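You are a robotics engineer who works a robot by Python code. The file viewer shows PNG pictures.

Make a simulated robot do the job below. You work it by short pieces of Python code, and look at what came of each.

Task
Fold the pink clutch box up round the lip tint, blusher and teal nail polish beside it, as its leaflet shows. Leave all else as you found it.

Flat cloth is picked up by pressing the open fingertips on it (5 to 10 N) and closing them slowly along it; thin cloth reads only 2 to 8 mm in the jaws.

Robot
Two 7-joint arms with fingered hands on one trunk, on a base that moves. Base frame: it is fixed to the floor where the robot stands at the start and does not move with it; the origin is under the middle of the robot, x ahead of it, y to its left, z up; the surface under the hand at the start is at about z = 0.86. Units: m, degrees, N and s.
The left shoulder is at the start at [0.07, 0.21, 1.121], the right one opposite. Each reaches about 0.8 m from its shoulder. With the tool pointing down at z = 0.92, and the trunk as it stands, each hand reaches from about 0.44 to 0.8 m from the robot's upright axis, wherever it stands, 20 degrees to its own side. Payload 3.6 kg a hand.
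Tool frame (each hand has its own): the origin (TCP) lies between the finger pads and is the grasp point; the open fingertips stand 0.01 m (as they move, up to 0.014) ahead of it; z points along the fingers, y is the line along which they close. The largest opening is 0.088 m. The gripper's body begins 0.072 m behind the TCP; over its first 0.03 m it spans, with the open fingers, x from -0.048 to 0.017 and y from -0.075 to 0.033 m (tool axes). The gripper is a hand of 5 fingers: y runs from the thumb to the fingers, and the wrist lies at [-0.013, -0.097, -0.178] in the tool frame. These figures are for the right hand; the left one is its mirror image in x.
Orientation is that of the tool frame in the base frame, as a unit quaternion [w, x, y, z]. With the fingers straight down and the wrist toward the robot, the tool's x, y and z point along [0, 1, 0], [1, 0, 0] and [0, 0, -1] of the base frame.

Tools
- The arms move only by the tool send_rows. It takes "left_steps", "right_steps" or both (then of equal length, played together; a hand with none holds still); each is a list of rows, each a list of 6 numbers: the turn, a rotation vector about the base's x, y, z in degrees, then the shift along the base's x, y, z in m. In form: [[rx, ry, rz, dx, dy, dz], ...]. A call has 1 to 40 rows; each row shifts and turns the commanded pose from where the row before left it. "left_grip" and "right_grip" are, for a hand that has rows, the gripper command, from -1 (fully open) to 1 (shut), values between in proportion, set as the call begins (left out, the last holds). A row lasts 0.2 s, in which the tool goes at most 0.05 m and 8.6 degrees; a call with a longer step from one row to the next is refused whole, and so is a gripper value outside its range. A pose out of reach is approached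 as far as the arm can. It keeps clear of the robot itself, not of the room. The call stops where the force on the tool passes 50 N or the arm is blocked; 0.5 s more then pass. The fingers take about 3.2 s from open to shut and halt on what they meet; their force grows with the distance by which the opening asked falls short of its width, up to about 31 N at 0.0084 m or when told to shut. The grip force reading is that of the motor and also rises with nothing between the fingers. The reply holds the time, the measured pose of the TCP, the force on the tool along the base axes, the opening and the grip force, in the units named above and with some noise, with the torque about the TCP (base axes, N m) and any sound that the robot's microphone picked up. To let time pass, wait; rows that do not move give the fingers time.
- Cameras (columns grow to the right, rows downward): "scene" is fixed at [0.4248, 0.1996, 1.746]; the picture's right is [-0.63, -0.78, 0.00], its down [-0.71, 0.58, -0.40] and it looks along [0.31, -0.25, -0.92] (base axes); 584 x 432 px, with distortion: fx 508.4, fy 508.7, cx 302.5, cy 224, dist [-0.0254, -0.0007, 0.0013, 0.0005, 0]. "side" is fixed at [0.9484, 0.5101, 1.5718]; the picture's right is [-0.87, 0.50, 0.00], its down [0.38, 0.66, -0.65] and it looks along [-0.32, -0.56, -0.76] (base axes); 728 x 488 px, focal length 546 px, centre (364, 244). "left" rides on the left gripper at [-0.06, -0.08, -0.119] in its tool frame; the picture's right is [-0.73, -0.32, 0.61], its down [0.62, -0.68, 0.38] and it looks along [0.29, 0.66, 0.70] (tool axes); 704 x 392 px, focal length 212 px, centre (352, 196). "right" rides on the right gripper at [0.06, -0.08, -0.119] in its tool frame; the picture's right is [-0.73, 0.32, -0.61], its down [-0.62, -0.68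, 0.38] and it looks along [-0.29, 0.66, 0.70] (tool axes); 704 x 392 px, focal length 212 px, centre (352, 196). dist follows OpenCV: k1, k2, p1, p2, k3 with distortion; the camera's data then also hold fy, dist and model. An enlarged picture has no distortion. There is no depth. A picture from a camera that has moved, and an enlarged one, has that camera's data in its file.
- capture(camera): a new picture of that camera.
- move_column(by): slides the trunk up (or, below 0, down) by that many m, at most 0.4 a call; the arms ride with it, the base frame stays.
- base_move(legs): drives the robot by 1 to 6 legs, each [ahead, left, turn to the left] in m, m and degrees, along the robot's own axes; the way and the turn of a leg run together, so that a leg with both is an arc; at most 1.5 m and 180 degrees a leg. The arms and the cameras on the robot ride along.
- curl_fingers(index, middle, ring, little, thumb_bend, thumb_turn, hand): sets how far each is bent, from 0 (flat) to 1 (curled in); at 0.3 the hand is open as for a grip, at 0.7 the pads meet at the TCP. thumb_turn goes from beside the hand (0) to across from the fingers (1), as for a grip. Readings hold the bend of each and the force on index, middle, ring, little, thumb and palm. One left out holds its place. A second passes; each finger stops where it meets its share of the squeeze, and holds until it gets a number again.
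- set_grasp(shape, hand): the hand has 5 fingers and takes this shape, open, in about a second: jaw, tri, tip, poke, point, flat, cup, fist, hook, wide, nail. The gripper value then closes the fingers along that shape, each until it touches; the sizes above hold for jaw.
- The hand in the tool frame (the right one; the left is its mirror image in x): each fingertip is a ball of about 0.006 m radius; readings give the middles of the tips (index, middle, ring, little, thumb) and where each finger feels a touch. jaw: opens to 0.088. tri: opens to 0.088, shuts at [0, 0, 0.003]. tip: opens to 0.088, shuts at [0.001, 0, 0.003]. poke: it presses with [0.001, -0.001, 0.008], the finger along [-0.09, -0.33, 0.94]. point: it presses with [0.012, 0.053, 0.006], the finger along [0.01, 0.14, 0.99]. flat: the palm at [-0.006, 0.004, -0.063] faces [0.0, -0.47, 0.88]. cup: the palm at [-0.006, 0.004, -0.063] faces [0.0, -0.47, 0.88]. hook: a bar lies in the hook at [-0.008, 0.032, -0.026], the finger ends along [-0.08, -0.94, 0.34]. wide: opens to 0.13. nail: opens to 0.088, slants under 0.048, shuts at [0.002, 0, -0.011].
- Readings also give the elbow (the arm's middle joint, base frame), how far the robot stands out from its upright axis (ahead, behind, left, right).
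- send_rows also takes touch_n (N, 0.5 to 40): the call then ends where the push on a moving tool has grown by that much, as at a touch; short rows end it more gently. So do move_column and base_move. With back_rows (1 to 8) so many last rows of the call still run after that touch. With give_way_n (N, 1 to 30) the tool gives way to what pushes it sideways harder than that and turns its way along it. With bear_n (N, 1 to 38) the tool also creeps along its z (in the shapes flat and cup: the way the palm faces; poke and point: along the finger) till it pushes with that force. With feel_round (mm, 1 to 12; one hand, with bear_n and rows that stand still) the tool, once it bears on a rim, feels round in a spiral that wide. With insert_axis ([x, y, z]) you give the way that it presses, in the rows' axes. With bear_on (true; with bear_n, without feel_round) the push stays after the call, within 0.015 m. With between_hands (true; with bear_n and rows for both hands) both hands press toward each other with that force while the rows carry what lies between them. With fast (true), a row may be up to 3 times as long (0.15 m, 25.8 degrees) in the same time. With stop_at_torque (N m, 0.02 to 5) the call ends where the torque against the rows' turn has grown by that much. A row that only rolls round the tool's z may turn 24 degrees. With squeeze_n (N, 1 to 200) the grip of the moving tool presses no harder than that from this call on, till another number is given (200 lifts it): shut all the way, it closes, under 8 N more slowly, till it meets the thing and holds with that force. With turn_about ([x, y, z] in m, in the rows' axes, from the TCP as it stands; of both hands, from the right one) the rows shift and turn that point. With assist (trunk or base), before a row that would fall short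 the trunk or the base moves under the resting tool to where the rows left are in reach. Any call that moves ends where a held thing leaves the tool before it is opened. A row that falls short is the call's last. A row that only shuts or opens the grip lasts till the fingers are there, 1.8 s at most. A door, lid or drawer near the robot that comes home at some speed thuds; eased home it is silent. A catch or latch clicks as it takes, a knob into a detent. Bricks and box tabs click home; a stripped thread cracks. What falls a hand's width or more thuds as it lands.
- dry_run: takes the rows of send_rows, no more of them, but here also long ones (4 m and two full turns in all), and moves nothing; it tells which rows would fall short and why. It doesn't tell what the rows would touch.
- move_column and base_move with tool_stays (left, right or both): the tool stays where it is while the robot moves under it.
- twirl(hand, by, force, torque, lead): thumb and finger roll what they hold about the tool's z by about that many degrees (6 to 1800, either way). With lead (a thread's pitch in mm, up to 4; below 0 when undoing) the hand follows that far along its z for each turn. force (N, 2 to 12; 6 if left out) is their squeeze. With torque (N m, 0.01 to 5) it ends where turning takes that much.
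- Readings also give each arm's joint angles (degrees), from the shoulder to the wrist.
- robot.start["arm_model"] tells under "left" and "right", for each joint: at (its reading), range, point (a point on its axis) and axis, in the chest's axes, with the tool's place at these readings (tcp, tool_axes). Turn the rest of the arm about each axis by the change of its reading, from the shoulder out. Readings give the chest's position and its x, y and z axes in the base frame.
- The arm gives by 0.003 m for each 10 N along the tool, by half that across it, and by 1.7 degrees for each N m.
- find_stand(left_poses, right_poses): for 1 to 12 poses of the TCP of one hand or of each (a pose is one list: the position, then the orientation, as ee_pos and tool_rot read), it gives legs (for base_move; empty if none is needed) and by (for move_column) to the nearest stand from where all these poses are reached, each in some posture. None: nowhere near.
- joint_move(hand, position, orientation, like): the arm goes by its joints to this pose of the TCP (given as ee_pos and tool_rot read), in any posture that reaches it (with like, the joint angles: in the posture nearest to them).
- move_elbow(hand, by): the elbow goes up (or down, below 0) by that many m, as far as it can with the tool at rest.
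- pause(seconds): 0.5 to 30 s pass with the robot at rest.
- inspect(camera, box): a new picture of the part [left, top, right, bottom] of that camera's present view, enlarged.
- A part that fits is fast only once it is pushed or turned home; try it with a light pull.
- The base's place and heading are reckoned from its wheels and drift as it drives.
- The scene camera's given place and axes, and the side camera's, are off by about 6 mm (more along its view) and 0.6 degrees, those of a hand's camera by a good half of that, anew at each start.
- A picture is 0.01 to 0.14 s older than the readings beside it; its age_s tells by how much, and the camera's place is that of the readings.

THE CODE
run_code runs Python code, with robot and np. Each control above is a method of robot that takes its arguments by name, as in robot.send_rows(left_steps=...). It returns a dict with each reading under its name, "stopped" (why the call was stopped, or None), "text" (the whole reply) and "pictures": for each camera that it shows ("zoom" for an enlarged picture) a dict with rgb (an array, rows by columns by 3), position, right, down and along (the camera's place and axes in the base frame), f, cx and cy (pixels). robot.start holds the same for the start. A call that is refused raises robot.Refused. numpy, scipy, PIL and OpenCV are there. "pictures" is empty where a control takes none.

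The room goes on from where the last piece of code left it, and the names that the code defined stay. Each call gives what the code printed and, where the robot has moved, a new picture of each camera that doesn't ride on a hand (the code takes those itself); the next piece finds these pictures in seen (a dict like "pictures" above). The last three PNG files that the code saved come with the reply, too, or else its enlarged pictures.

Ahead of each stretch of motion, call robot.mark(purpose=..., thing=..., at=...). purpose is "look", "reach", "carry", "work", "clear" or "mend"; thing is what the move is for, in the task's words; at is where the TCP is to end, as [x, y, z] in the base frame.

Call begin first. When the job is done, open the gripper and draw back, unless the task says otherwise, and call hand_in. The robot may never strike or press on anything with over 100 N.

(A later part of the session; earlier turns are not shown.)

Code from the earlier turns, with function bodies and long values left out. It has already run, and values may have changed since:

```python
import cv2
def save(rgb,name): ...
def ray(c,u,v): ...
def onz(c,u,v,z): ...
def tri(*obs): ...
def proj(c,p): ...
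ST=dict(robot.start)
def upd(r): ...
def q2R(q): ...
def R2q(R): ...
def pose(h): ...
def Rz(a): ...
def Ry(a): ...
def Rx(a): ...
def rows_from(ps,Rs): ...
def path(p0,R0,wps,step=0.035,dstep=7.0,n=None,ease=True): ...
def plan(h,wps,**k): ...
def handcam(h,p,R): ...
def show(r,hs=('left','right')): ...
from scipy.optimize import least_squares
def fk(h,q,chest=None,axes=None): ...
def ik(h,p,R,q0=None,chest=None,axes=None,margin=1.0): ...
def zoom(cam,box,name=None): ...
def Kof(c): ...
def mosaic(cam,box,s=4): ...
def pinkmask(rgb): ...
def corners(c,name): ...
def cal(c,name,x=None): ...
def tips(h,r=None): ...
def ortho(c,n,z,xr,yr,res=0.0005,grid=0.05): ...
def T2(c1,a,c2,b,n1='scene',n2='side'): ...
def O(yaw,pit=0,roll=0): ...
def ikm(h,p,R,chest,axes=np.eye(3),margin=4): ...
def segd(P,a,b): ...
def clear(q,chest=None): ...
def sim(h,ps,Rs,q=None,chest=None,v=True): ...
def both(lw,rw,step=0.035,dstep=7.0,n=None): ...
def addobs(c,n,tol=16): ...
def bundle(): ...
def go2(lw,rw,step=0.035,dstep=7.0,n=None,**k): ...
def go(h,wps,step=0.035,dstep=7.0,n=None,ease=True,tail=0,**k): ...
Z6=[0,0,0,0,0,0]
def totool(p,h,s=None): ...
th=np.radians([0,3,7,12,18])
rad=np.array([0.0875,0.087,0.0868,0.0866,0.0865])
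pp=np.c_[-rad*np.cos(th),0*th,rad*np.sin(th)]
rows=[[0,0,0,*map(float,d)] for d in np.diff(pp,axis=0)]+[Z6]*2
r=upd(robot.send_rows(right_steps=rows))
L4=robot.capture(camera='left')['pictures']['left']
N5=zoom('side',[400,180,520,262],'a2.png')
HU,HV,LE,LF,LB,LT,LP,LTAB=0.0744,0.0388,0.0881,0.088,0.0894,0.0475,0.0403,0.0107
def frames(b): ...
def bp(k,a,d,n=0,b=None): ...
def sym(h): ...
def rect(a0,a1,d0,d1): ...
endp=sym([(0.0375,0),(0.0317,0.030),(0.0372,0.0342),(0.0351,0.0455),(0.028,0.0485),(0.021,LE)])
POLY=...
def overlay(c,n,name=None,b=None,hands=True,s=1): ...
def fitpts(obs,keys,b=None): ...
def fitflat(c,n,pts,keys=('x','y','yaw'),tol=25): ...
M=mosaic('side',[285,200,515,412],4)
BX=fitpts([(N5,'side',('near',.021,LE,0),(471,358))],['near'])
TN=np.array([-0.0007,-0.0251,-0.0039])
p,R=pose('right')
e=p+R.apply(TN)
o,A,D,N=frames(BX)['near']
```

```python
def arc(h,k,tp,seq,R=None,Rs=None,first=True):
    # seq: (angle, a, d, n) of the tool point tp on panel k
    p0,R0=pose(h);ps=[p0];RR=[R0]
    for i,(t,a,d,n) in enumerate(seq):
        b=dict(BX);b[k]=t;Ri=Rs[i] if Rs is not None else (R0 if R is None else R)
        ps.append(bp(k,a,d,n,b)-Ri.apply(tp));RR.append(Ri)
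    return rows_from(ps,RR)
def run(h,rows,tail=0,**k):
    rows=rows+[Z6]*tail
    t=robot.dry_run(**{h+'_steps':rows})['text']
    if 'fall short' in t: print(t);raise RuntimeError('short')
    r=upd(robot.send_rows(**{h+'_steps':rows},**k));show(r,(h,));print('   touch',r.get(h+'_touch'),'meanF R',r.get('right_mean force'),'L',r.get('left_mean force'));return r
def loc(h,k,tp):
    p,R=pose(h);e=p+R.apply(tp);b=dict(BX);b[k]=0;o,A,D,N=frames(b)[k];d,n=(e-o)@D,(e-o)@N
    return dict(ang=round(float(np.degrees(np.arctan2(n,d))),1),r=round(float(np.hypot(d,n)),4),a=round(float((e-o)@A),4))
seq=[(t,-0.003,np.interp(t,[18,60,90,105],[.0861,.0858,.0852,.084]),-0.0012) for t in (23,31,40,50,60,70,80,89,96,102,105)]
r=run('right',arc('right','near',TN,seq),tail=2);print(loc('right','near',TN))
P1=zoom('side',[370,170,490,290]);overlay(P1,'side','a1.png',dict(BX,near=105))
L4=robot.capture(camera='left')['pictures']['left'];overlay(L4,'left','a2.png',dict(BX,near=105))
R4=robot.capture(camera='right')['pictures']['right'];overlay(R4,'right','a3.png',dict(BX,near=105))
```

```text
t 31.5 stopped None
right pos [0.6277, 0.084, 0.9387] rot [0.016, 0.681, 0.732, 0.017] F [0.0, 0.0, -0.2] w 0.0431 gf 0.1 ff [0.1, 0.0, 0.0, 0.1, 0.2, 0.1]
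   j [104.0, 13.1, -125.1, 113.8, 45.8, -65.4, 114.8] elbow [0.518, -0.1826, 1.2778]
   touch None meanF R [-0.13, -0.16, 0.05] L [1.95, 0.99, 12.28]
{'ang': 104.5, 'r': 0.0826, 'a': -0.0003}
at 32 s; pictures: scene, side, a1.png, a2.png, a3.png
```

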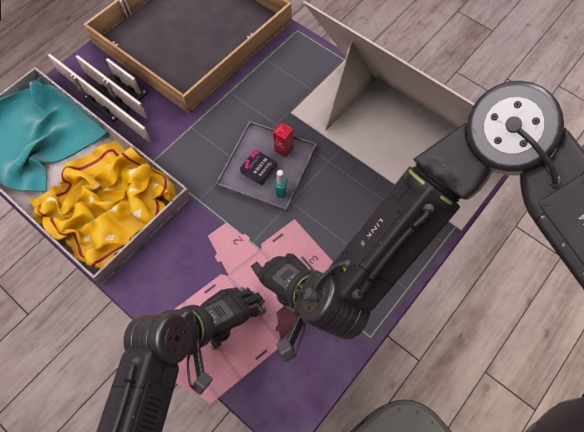

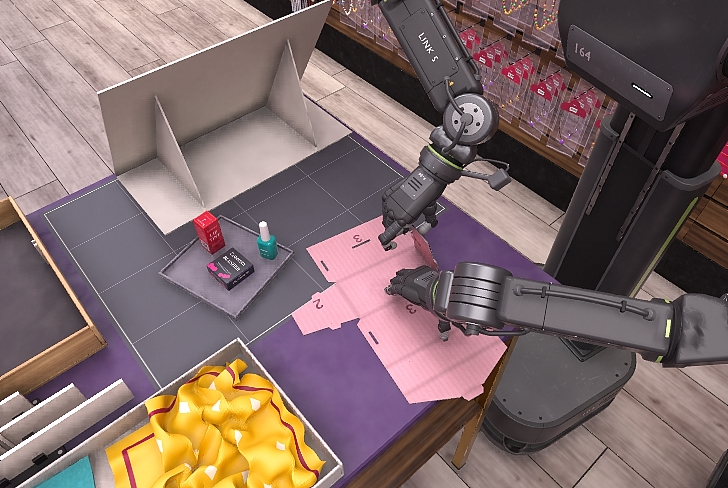

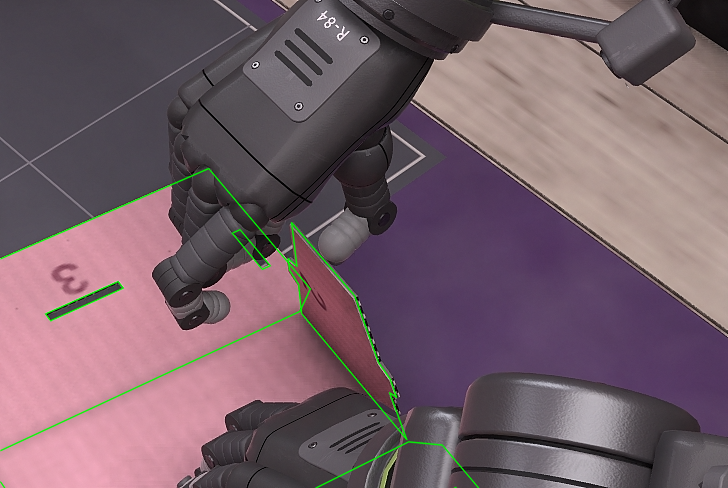

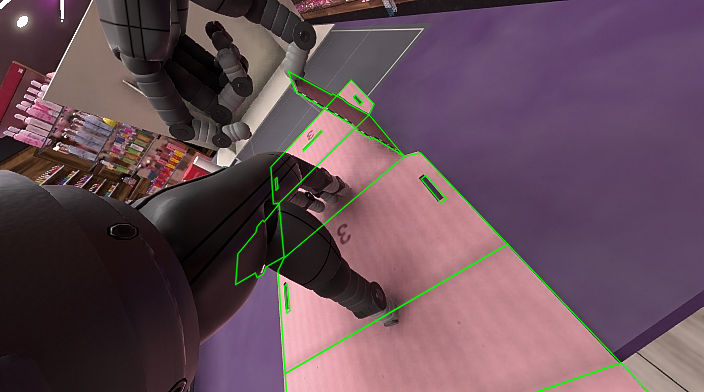

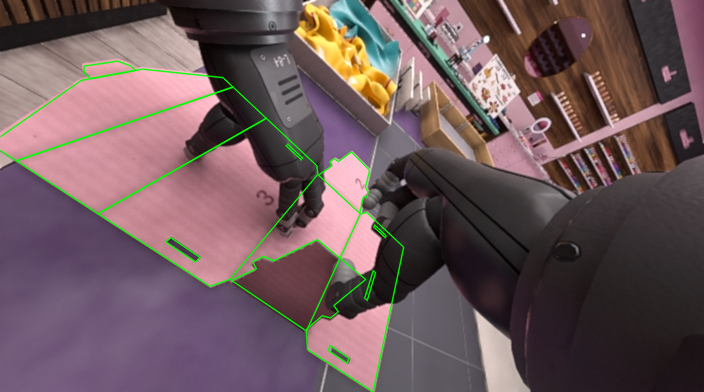

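```python
Q0=zoom('left',[270,55,450,165]);save(Q0['rgb'],'a1.png')
r=run('right',arc('right','near',TN,[(t,0,0.083,-0.0012) for t in (97,88,80)]),tail=2);print(loc('right','near',TN))
Q1=zoom('left',[270,55,450,165]);overlay(Q1,'left','a2.png',dict(BX,near=90))
P1=zoom('side',[380,190,500,280]);overlay(P1,'side','a3.png',dict(BX,near=90))
```

```text
t 32.8 stopped None
right pos [0.5927, 0.084, 0.9411] rot [0.017, 0.685, 0.728, 0.018] F [-0.3, 0.4, 0.5] w 0.043 gf 0.1 ff [0.1, 0.0, 0.0, 0.0, 0.2, 0.1]
   j [104.5, 12.2, -124.5, 120.3, 44.9, -70.7, 120.4] elbow [0.5167, -0.1772, 1.2782]
   touch None meanF R [-0.24, -0.17, 0.16] L [2.21, 0.04, 13.26]
{'ang': 80.1, 'r': 0.0835, 'a': 0.0001}
at 33 s; pictures: scene, side, a1.png, a2.png, a3.png
```

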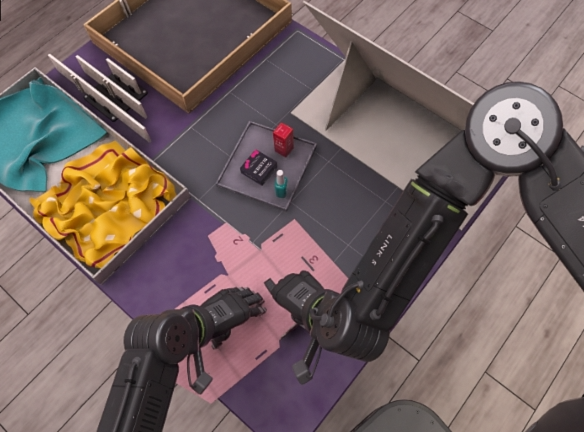

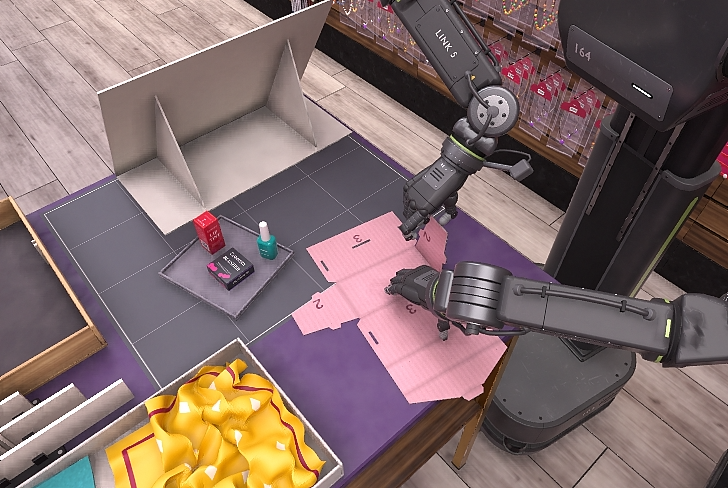

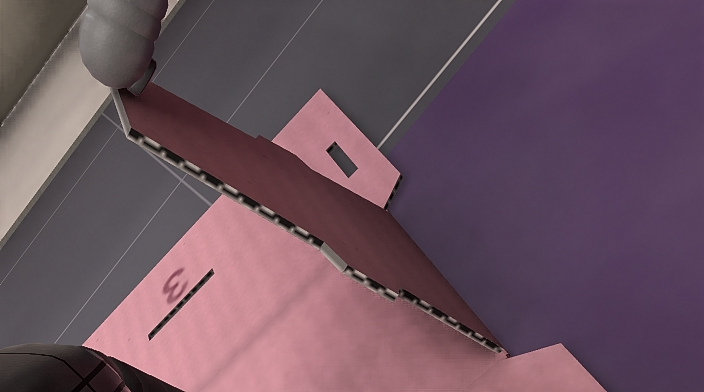

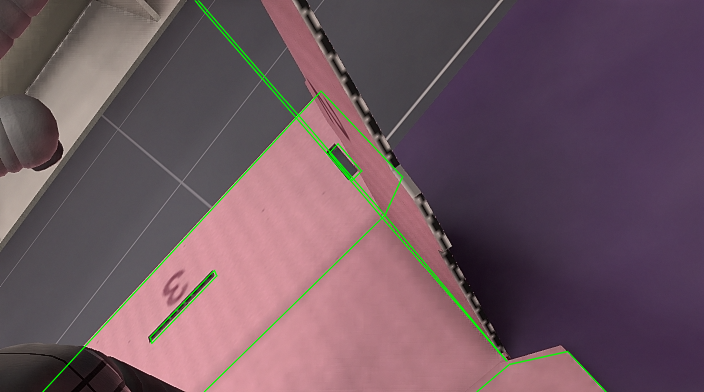

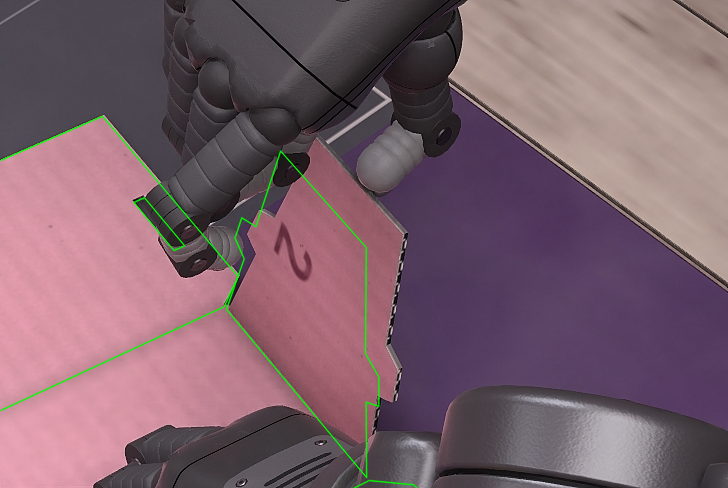

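```python
fitpts([(P1,'side',('near',.021,LE,0),(404,235)),(P1,'side',('near',-.021,LE,0),(317,139))],['near'])
fitpts([(Q0,'left',('near',.021,LE,0),(127,137)),(Q0,'left',('near',-.021,LE,0),(111,90))],['near'])
r=run('right',arc('right','near',TN,[(t,0,0.082,-0.0012) for t in (71,62)]),tail=2);print(loc('right','near',TN))
Q1=zoom('left',[270,0,560,165],'a2.png')
P1=zoom('side',[380,190,500,280]);overlay(P1,'side','a3.png',dict(BX,near=70))
```

```text
{'near': 81.7372} res [-1.4 -3.2 -0.6 -2.6]
{'near': 106.7643} res [-14.8   5.1 -21.4 -20.8]
t 33.7 stopped None
right pos [0.5669, 0.0817, 0.929] rot [0.017, 0.685, 0.728, 0.018] F [0.2, -0.6, 0.5] w 0.043 gf 0.0 ff [0.0, 0.0, 0.0, 0.0, 0.0, 0.0]
   j [102.2, 11.5, -125.1, 124.0, 41.9, -74.7, 124.6] elbow [0.52, -0.1697, 1.2688]
   touch None meanF R [-0.69, -0.03, -0.04] L [2.3, -0.59, 12.4]
{'ang': 60.2, 'r': 0.0808, 'a': -0.0021}
at 34 s; pictures: scene, side, a2.png, a3.png
```

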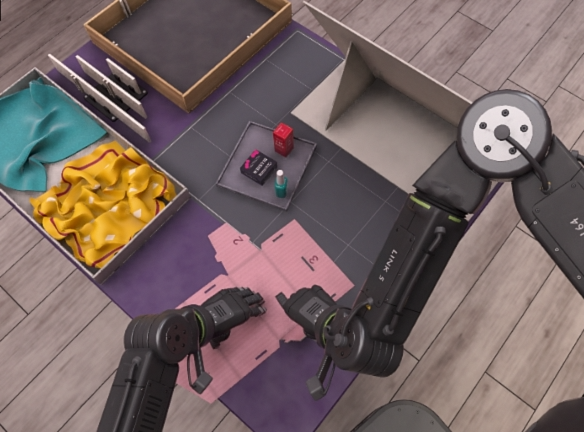

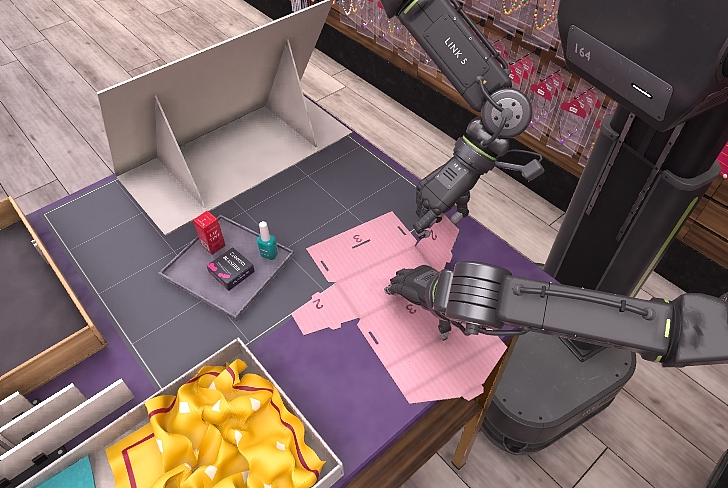

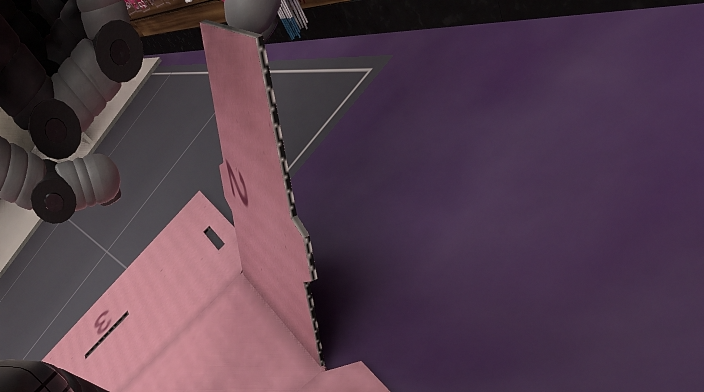

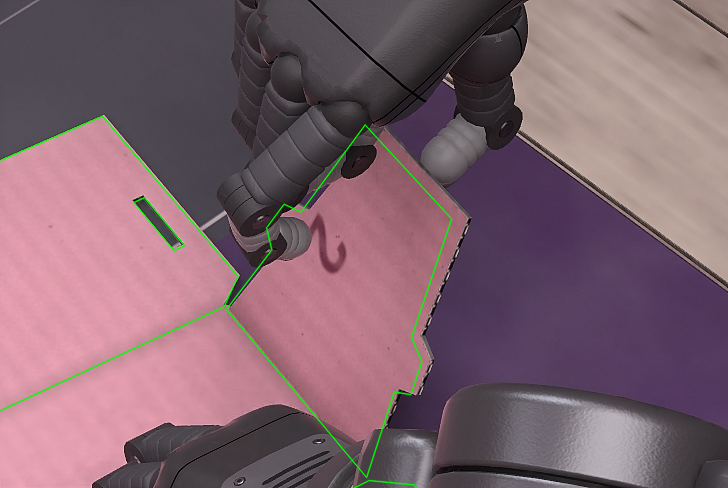

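```python
fitpts([(P1,'side',('near',.021,LE,0),(467,219)),(P1,'side',('near',-.021,LE,0),(383,127))],['near'])
Q2=zoom('right',[290,230,400,310],'a1.png');Q3=zoom('left',[320,0,430,60],'a2.png')
```

```text
{'near': 65.5814} res [ 1.  -2.9 -1.6 -4.4]
at 37 s; pictures: a1.png, a2.png
```

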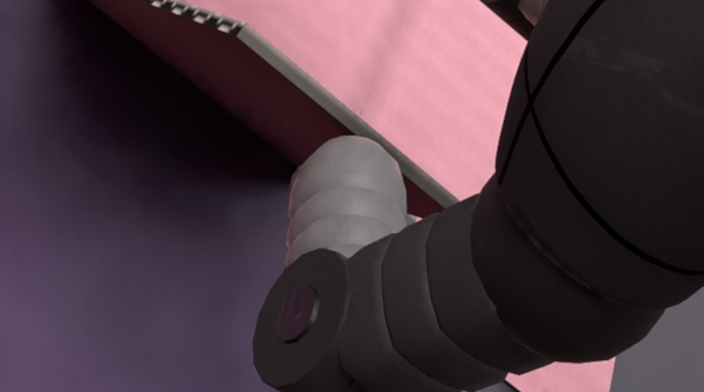

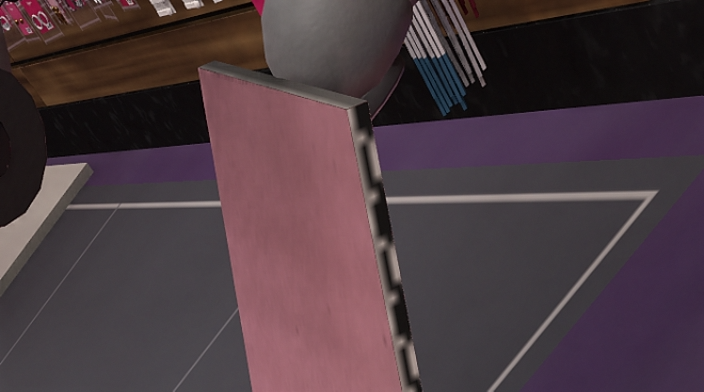

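```python
seq=[(t,-0.003,0.080,-0.002) for t in (72,85,99,112,122,128,130)]
r=run('right',arc('right','near',TN,seq),tail=2);print(loc('right','near',TN))
P0=zoom('side',[360,190,480,280]);overlay(P0,'side','a1.png',dict(BX,near=130))
r=run('right',arc('right','near',TN,[(t,-0.003,0.081,-0.002) for t in (122,108,93,80,72)]),tail=2);print(loc('right','near',TN))
Q1=zoom('left',[270,0,560,165]);overlay(Q1,'left','a2.png',dict(BX,near=90))
P1=zoom('side',[380,190,500,280]);overlay(P1,'side','a3.png',dict(BX,near=90))
```

```text
t 40.6 stopped None
right pos [0.6565, 0.0831, 0.9241] rot [0.017, 0.685, 0.728, 0.018] F [-0.3, 0.3, 0.1] w 0.043 gf 0.0 ff [0.1, 0.0, 0.0, 0.1, 0.2, 0.1]
   j [99.2, 13.6, -123.5, 106.4, 44.5, -63.4, 109.6] elbow [0.5219, -0.1817, 1.2545]
   touch None meanF R [-0.31, 0.39, 0.66] L [0.87, 0.41, 12.48]
{'ang': 127.2, 'r': 0.0819, 'a': -0.0009}
t 42.9 stopped None
right pos [0.5794, 0.0793, 0.933] rot [0.017, 0.685, 0.728, 0.018] F [0.0, 0.3, 0.0] w 0.043 gf 0.1 ff [0.0, 0.0, 0.1, 0.0, 0.0, 0.0]
   j [101.9, 13.2, -124.1, 122.4, 42.3, -73.5, 121.5] elbow [0.5174, -0.1796, 1.2695]
   touch None meanF R [-0.02, -0.34, -0.18] L [0.68, 0.01, 12.25]
{'ang': 69.6, 'r': 0.0791, 'a': -0.0046}
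at 43 s; pictures: scene, side, a1.png, a2.png, a3.png
```

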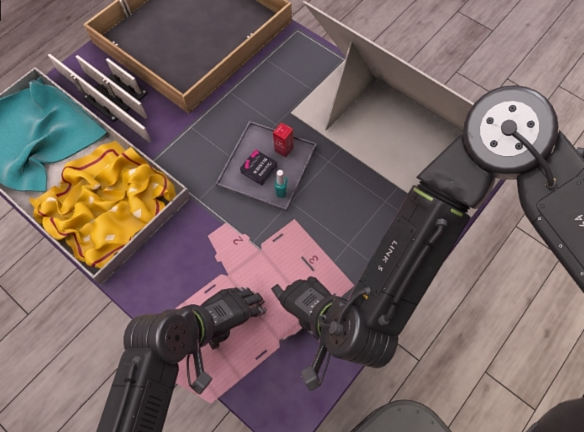

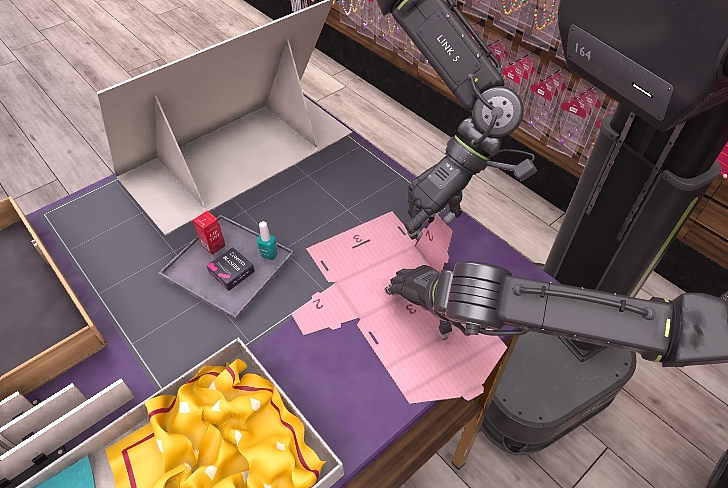

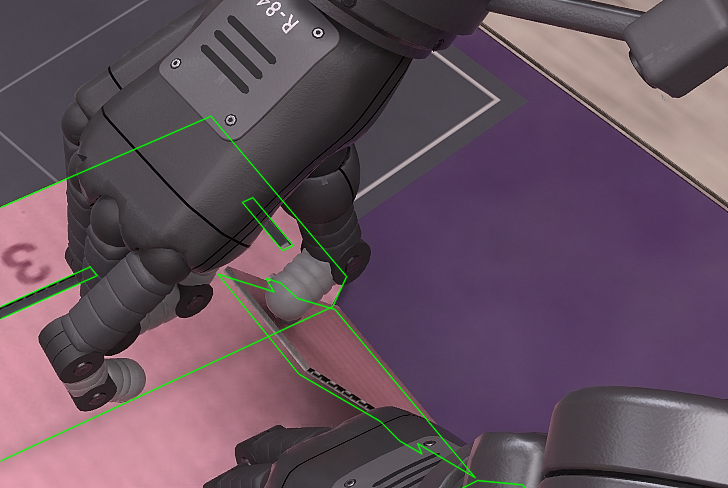

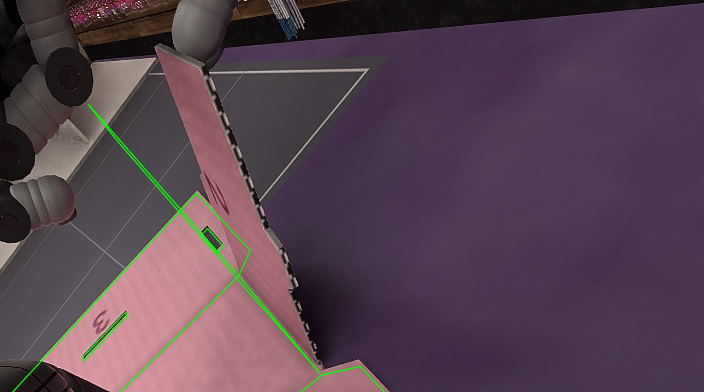

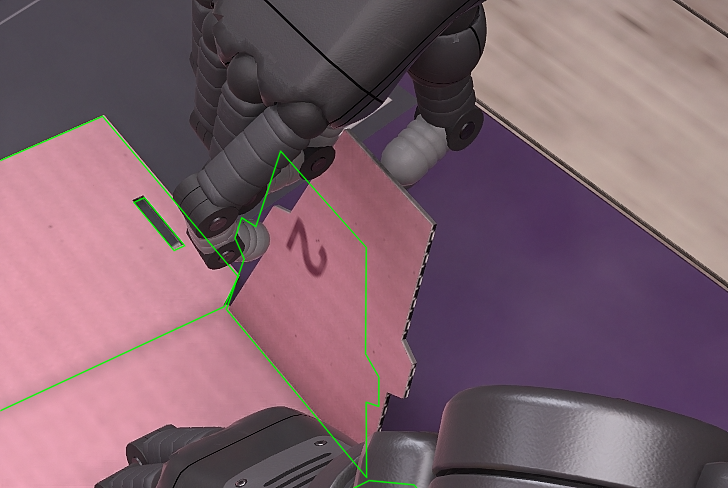

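```python
fitpts([(P0,'side',('near',.021,LE,0),(306,372)),(P0,'side',('near',-.021,LE,0),(223,271))],['near'])
fitpts([(P1,'side',('near',.021,LE,0),(433,225)),(P1,'side',('near',-.021,LE,0),(345,131))],['near'])
r=run('right',arc('right','near',TN,[(t,-0.003,0.079,-0.002) for t in (58,46)]),tail=2);print(loc('right','near',TN))
Q1=zoom('left',[270,0,560,165]);overlay(Q1,'left','a2.png',dict(BX,near=60))
P1=zoom('side',[380,190,500,280]);overlay(P1,'side','a3.png',dict(BX,near=60))
Q2=zoom('right',[280,200,420,310],'a1.png')
```

```text
{'near': -88.4801} res [115.5 228.3 126.  237.9]
{'near': 74.8819} res [-1.4 -2.2  0.2 -2.8]
t 47.0 stopped None
right pos [0.5524, 0.082, 0.9147] rot [0.017, 0.685, 0.728, 0.018] F [-0.6, 0.5, -0.3] w 0.043 gf 0.0 ff [0.0, 0.1, 0.1, 0.1, 0.0, 0.0]
   j [98.3, 11.2, -125.1, 125.0, 38.7, -78.0, 125.9] elbow [0.5228, -0.1709, 1.2479]
   touch None meanF R [-0.49, -0.09, -0.13] L [0.57, -0.72, 12.23]
{'ang': 45.6, 'r': 0.0781, 'a': -0.0018}
at 48 s; pictures: scene, side, a2.png, a3.png, a1.png
```

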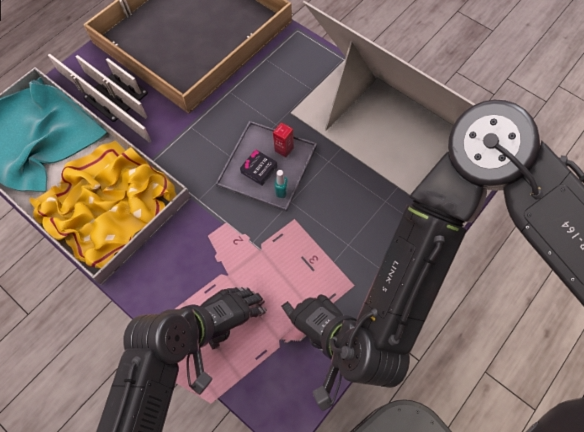

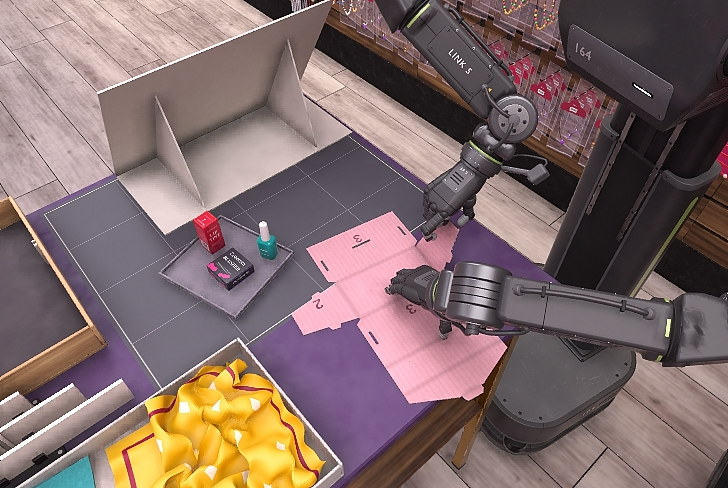

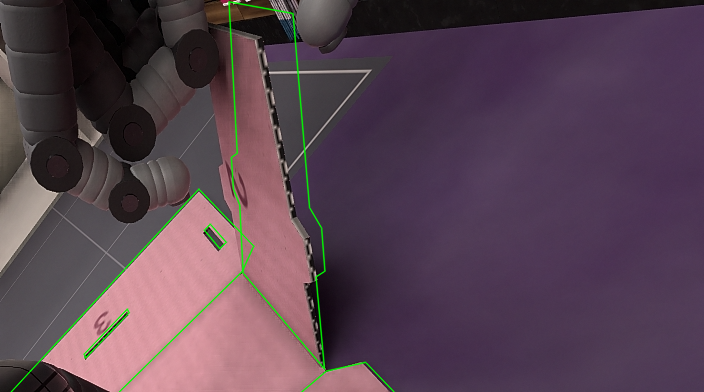

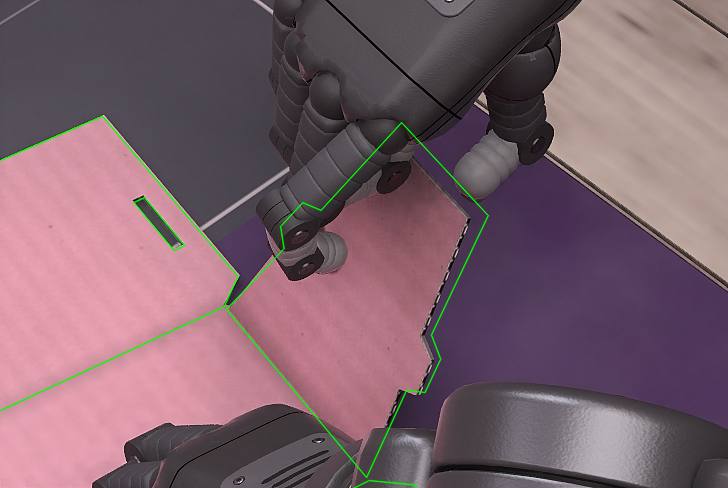

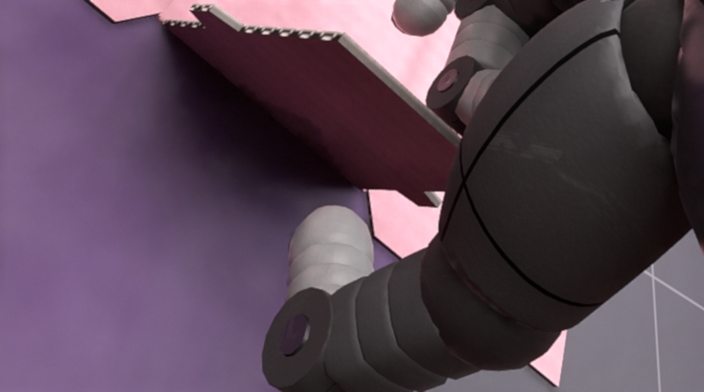

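```python
Q2=zoom('right',[345,195,405,245],'a1.png');Q3=zoom('left',[315,0,415,56],'a2.png');P2=zoom('side',[410,195,480,250],'a3.png')
BX['near']=66
BX=fitpts([(P1,'side',('near',.021,LE,0),(466,220))],['near'])
print(totool(bp('near',-0.01,LE),'right'), totool(T2(P1,(394,177),Q1,(198,59),'side','left')[0],'right'),ST['right_fingertips'])
```

```text
{'near': 66.2345} res [-0.4 -3.6]
[-0.01   -0.0053 -0.0277] [-0.003   0.0035 -0.0253] [[0.0003, 0.0281, -0.0114], [-0.008, -0.0027, -0.0393], [-0.0203, -0.0061, -0.0464], [-0.0312, -0.0057, -0.0516], [0.0004, -0.029, -0.0111]]
at 50 s; pictures: a1.png, a2.png, a3.png
```

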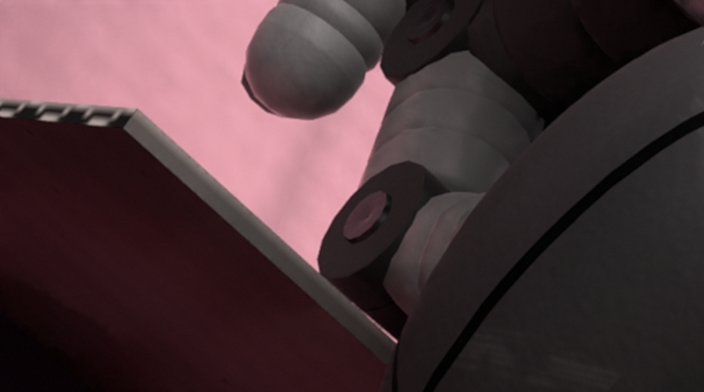

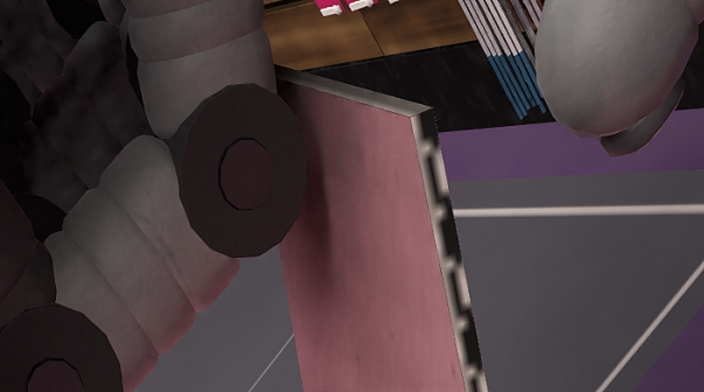

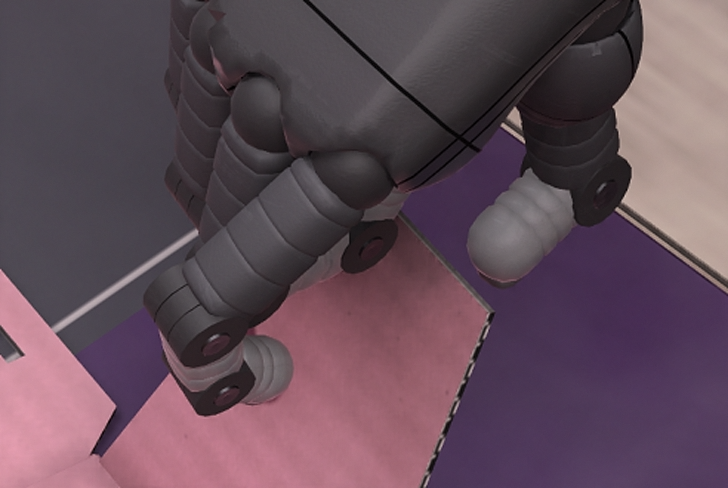

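```python
robot.mark(purpose='work',thing='pink clutch box floor (hold down)',at=[0.645,0.173,0.87])
pl,Rl=pose('left')
lrows=rows_from([pl,pl+[0,0,0.0075],np.array([0.645,0.173,0.8775]),np.array([0.645,0.173,0.8745])],[Rl]*4)
rrows=arc('right','near',TN,[(t,-0.003,0.081,-0.002) for t in (50,55,58)])
r=upd(robot.send_rows(left_steps=lrows,right_steps=rrows));show(r)
r=upd(robot.send_rows(left_steps=[Z6]*3,bear_n=12,bear_on=True));show(r)
print(loc('right','near',TN))
P1=zoom('side',[380,190,500,280]);overlay(P1,'side','a3.png',dict(BX,near=66))
Q2=zoom('right',[280,200,420,310],'a1.png')
```

```text
t 51.7 stopped None
left pos [0.645, 0.1775, 0.8708] rot [0.012, 1.0, 0.002, 0.0] F [0.1, 1.8, 3.5] w 0.0864 gf 0.0 ff [0.1, 3.5, 0.1, 0.0, 0.3, 0.0]
   j [57.6, 41.2, -74.3, 89.4, 96.3, -57.3, -54.0] elbow [0.4384, 0.4675, 1.0953]
right pos [0.562, 0.0796, 0.9271] rot [0.017, 0.685, 0.728, 0.018] F [-0.6, -0.4, 0.1] w 0.043 gf 0.2 ff [0.1, 0.0, 0.0, 0.1, 0.1, 0.0]
   j [100.5, 12.2, -124.6, 125.0, 40.6, -76.4, 124.5] elbow [0.5178, -0.1741, 1.2609]
t 53.0 stopped None
left pos [0.6432, 0.1762, 0.8699] rot [0.014, 1.0, 0.002, 0.002] F [-1.5, 3.9, 11.3] w 0.0823 gf 0.0 ff [0.0, 9.0, 0.0, 0.1, 2.3, 0.1]
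   j [57.3, 41.1, -74.1, 89.0, 96.4, -57.1, -54.4] elbow [0.4345, 0.4654, 1.0934]
right pos [0.5617, 0.0813, 0.9267] rot [0.017, 0.685, 0.728, 0.018] F [0.4, -0.8, 0.0] w 0.043 gf 0.1 ff [0.0, 0.0, 0.0, 0.0, 0.0, 0.0]
   j [100.5, 12.2, -124.6, 124.9, 40.6, -76.3, 124.4] elbow [0.5178, -0.1741, 1.2609]
{'ang': 56.2, 'r': 0.0816, 'a': -0.0025}
at 53 s; pictures: scene, side, a3.png, a1.png
```

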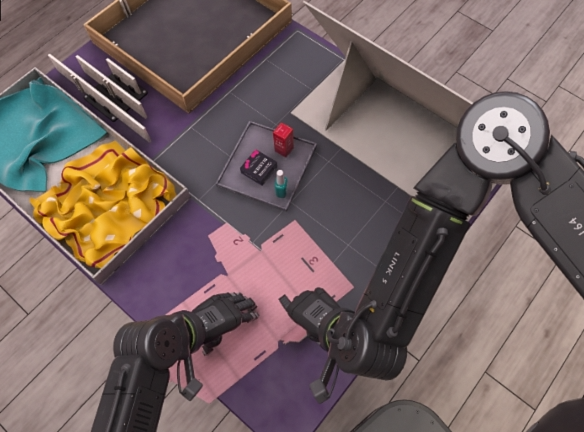

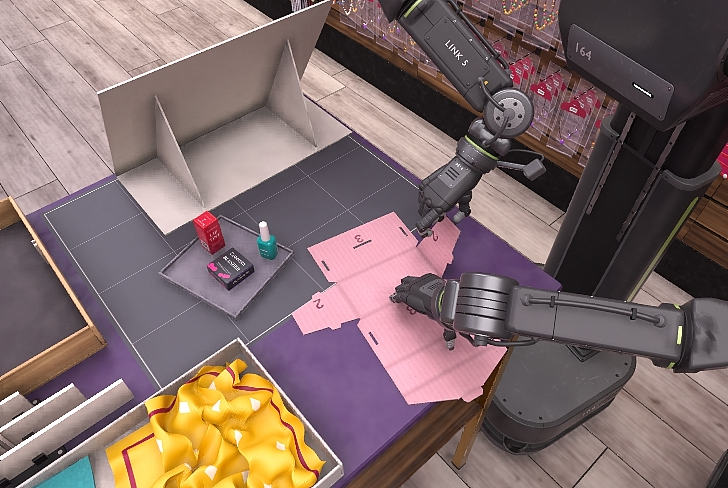

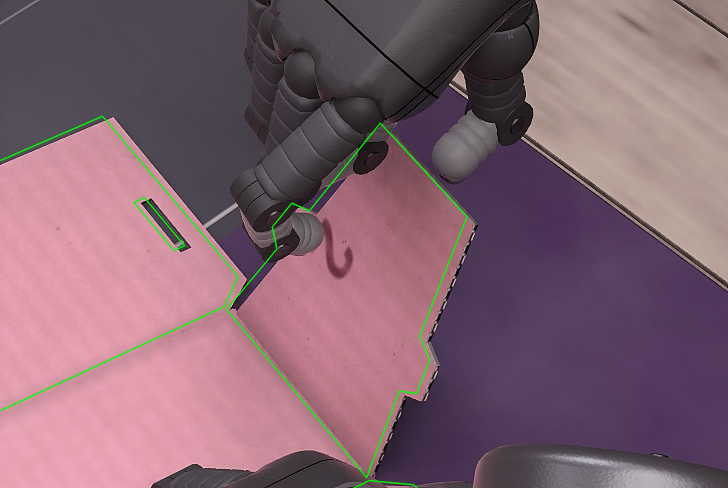

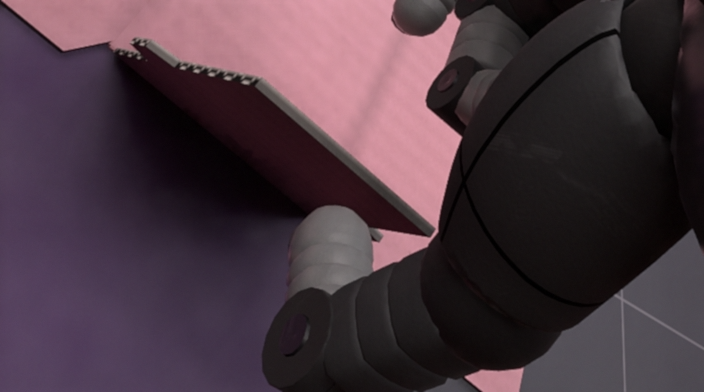

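```python
M=mosaic('side',[285,200,515,412],4)
FL=[('front',.085,LF,0),('front',-.085,LF,0),('far',.021,LE,0),('far',-.021,LE,0),('flap',.085,.0135,0),('back',.085,.008,0)]
BX=fitflat(M,'side',FL)
BX=fitpts([(P1,'side',('near',.021,LE,0),(474,225))],['near'])
robot.mark(purpose='work',thing='near end panel of the pink clutch box',at=[0.675,0.083,0.897])
seq=[(t,-0.002,0.080,-0.002) for t in (66,80,96,112,127,140,149,153)]
r=run('right',arc('right','near',TN,seq),tail=2);print(loc('right','near',TN))
P0=zoom('side',[360,200,480,290]);overlay(P0,'side','a1.png',dict(BX,near=152))
r=run('right',arc('right','near',TN,[(t,-0.002,0.081,-0.002) for t in (145,130,113,97,85,79)]),tail=2);print(loc('right','near',TN))
Q2=zoom('right',[280,200,420,310],'a2.png')
P1=zoom('side',[380,190,500,280]);overlay(P1,'side','a3.png',dict(BX,near=90))
```

```text
{'x': 0.6556, 'y': 0.0832, 'yaw': -0.7427} res [ 0.  -0.6 -0.2  0.  -0.3 -0.6 -0.3  0.9 -0.8 -0.9  1.6  1.4]
{'near': 65.9968} res [-0.2 -2.3]
t 55.2 stopped None
right pos [0.6766, 0.0812, 0.8961] rot [0.018, 0.684, 0.729, 0.019] F [0.2, -0.6, -0.2] w 0.043 gf 0.0 ff [0.1, 0.0, 0.0, 0.0, 0.4, 0.1]
   j [94.1, 13.3, -123.3, 99.9, 41.6, -60.8, 107.0] elbow [0.5207, -0.1794, 1.2272]
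   touch None meanF R [-0.19, 0.38, -0.28] L [-0.81, 4.13, 12.08]
{'ang': 152.1, 'r': 0.0795, 'a': -0.0043}
t 57.6 stopped None
right pos [0.5904, 0.0857, 0.939] rot [0.017, 0.684, 0.729, 0.019] F [-0.9, -0.5, 0.5] w 0.043 gf 0.0 ff [0.0, 0.0, 0.1, 0.0, 0.0, 0.0]
   j [102.0, 12.6, -123.4, 120.0, 43.5, -72.4, 119.7] elbow [0.517, -0.1804, 1.2683]
   touch None meanF R [-0.7, 0.11, -0.29] L [-0.18, 3.08, 11.63]
{'ang': 78.7, 'r': 0.0817, 'a': -0.001}
at 58 s; pictures: scene, side, a1.png, a2.png, a3.png
```

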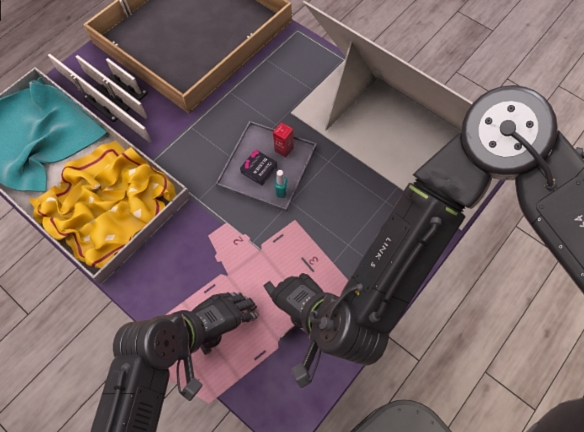

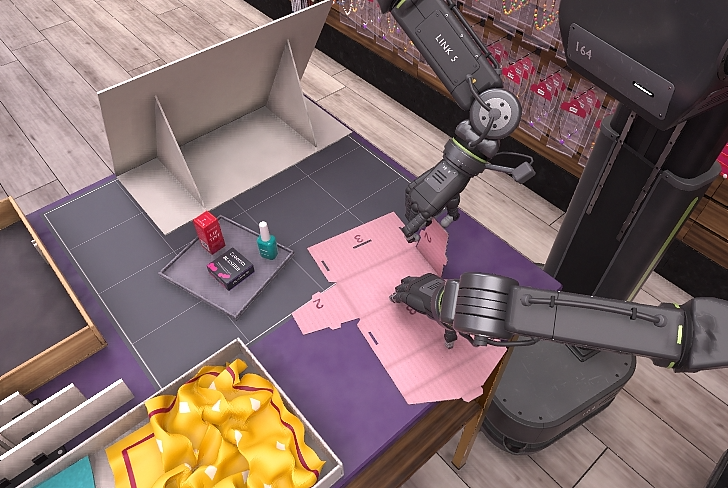

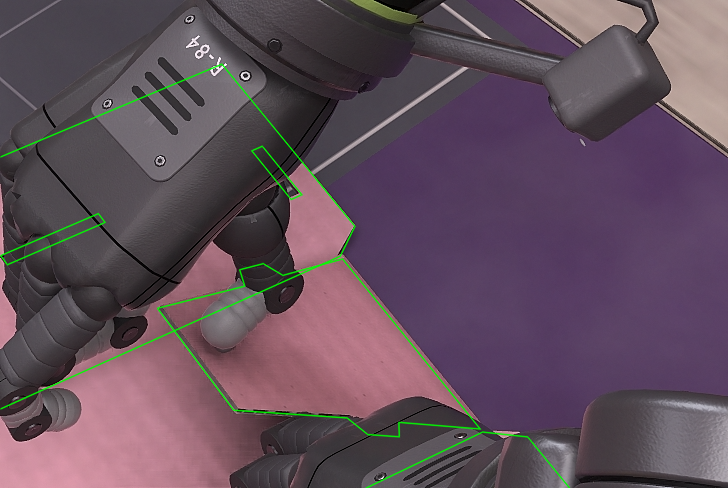

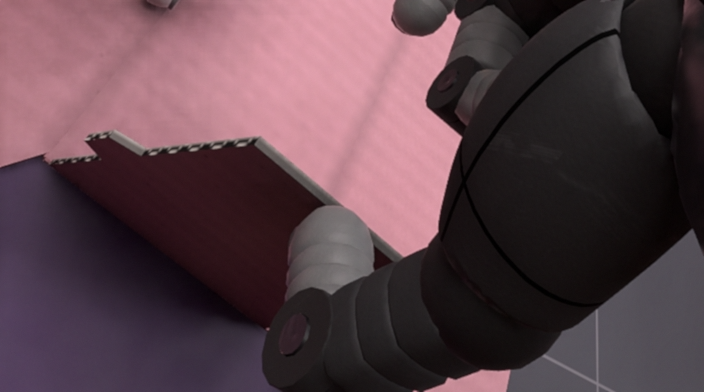

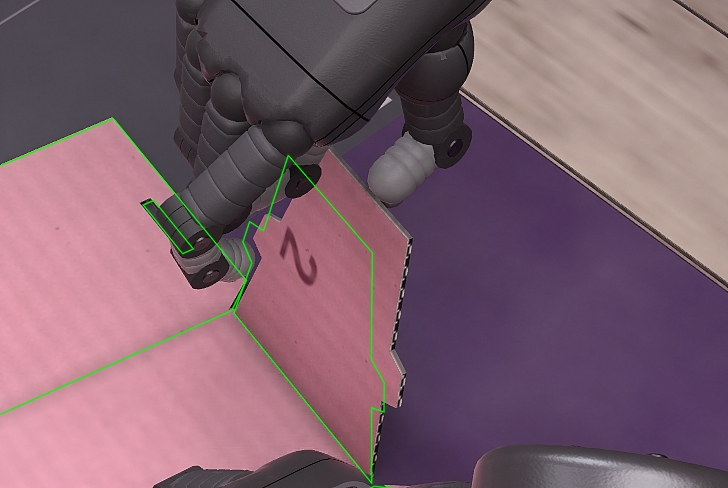

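```python
r=run('right',arc('right','near',TN,[(70,-0.002,0.081,-0.002)]),tail=2);print(loc('right','near',TN))
P1=zoom('side',[380,190,500,280]);overlay(P1,'side','a3.png',dict(BX,near=80))
Q2=zoom('right',[280,200,420,310],'a2.png')
```

```text
t 61.4 stopped None
right pos [0.5763, 0.0845, 0.9344] rot [0.017, 0.684, 0.729, 0.019] F [0.4, 0.0, -0.8] w 0.043 gf 0.0 ff [0.0, 0.0, 0.0, 0.1, 0.0, 0.1]
   j [101.2, 12.3, -123.4, 122.3, 42.4, -74.6, 121.7] elbow [0.5216, -0.1764, 1.2674]
   touch None meanF R [-0.11, -0.14, 0.28] L [-1.0, 2.44, 11.99]
{'ang': 68.3, 'r': 0.0813, 'a': -0.0024}
at 62 s; pictures: scene, side, a3.png, a2.png
```

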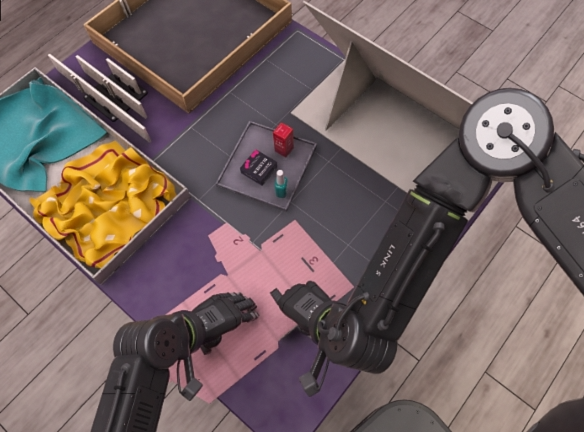

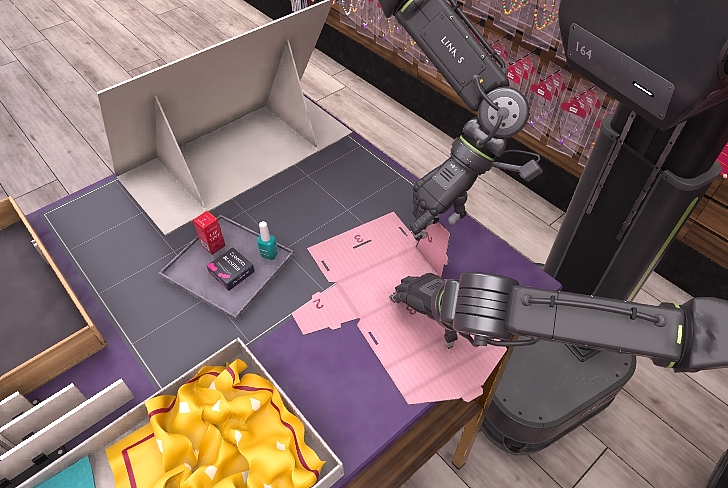

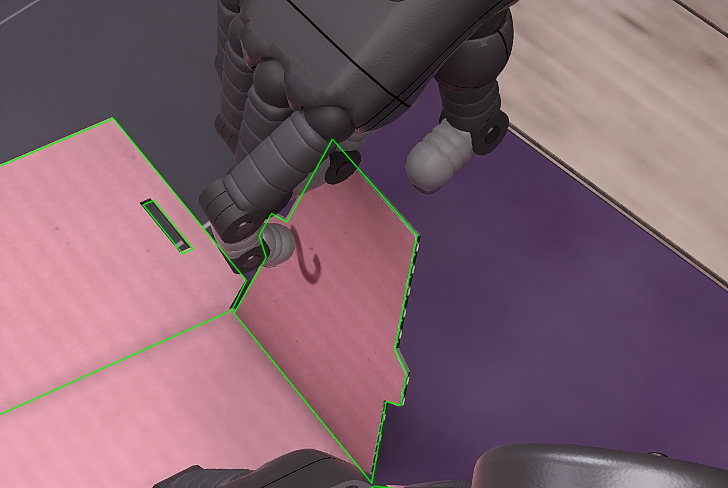

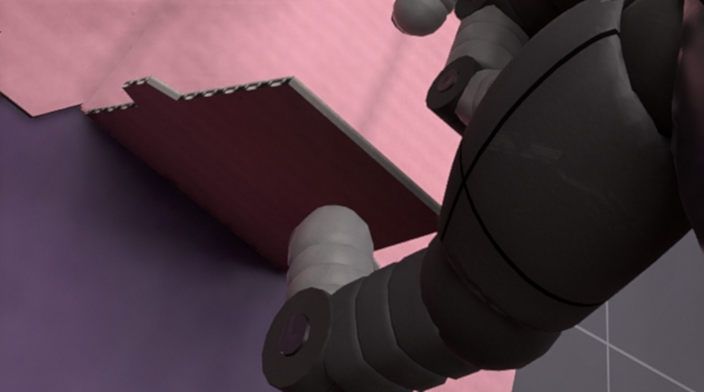

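```python
robot.mark(purpose='work',thing='near end panel of the pink clutch box',at=[0.685,0.083,0.875])
seq=[(t,-0.002,0.080,-0.002) for t in (80,96,113,130,146,158,166,170)]
r=run('right',arc('right','near',TN,seq),tail=2);print(loc('right','near',TN))
P0=zoom('side',[360,200,480,290]);overlay(P0,'side','a1.png',dict(BX,near=170))
r=run('right',arc('right','near',TN,[(t,-0.002,0.081,-0.002) for t in (162,147,130,113,98,87,80)]),tail=2);print(loc('right','near',TN))
Q1=zoom('left',[270,30,500,175]);overlay(Q1,'left','a2.png',dict(BX,near=90))
P1=zoom('side',[380,190,500,280]);overlay(P1,'side','a3.png',dict(BX,near=90))
```

```text
t 64.6 stopped None
right pos [0.6847, 0.0838, 0.8729] rot [0.017, 0.684, 0.729, 0.019] F [-0.2, -0.3, 0.5] w 0.043 gf 0.1 ff [0.1, 0.0, 0.1, 0.0, 0.3, 0.0]
   j [88.3, 13.2, -120.6, 95.3, 38.5, -60.8, 104.1] elbow [0.5216, -0.1786, 1.199]
   touch None meanF R [0.18, -0.03, 0.2] L [-0.92, 2.08, 12.83]
{'ang': 169.9, 'r': 0.0796, 'a': -0.0016}
t 67.2 stopped None
right pos [0.5907, 0.085, 0.9389] rot [0.017, 0.684, 0.729, 0.019] F [-0.3, 0.2, 0.0] w 0.043 gf 0.1 ff [0.0, 0.0, 0.0, 0.0, 0.0, 0.0]
   j [101.0, 13.8, -121.9, 120.2, 43.4, -73.5, 118.1] elbow [0.5163, -0.185, 1.2599]
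   touch None meanF R [-0.13, -0.07, -0.43] L [-1.06, 1.16, 12.6]
{'ang': 78.9, 'r': 0.0815, 'a': -0.0017}
at 68 s; pictures: scene, side, a1.png, a2.png, a3.png
```

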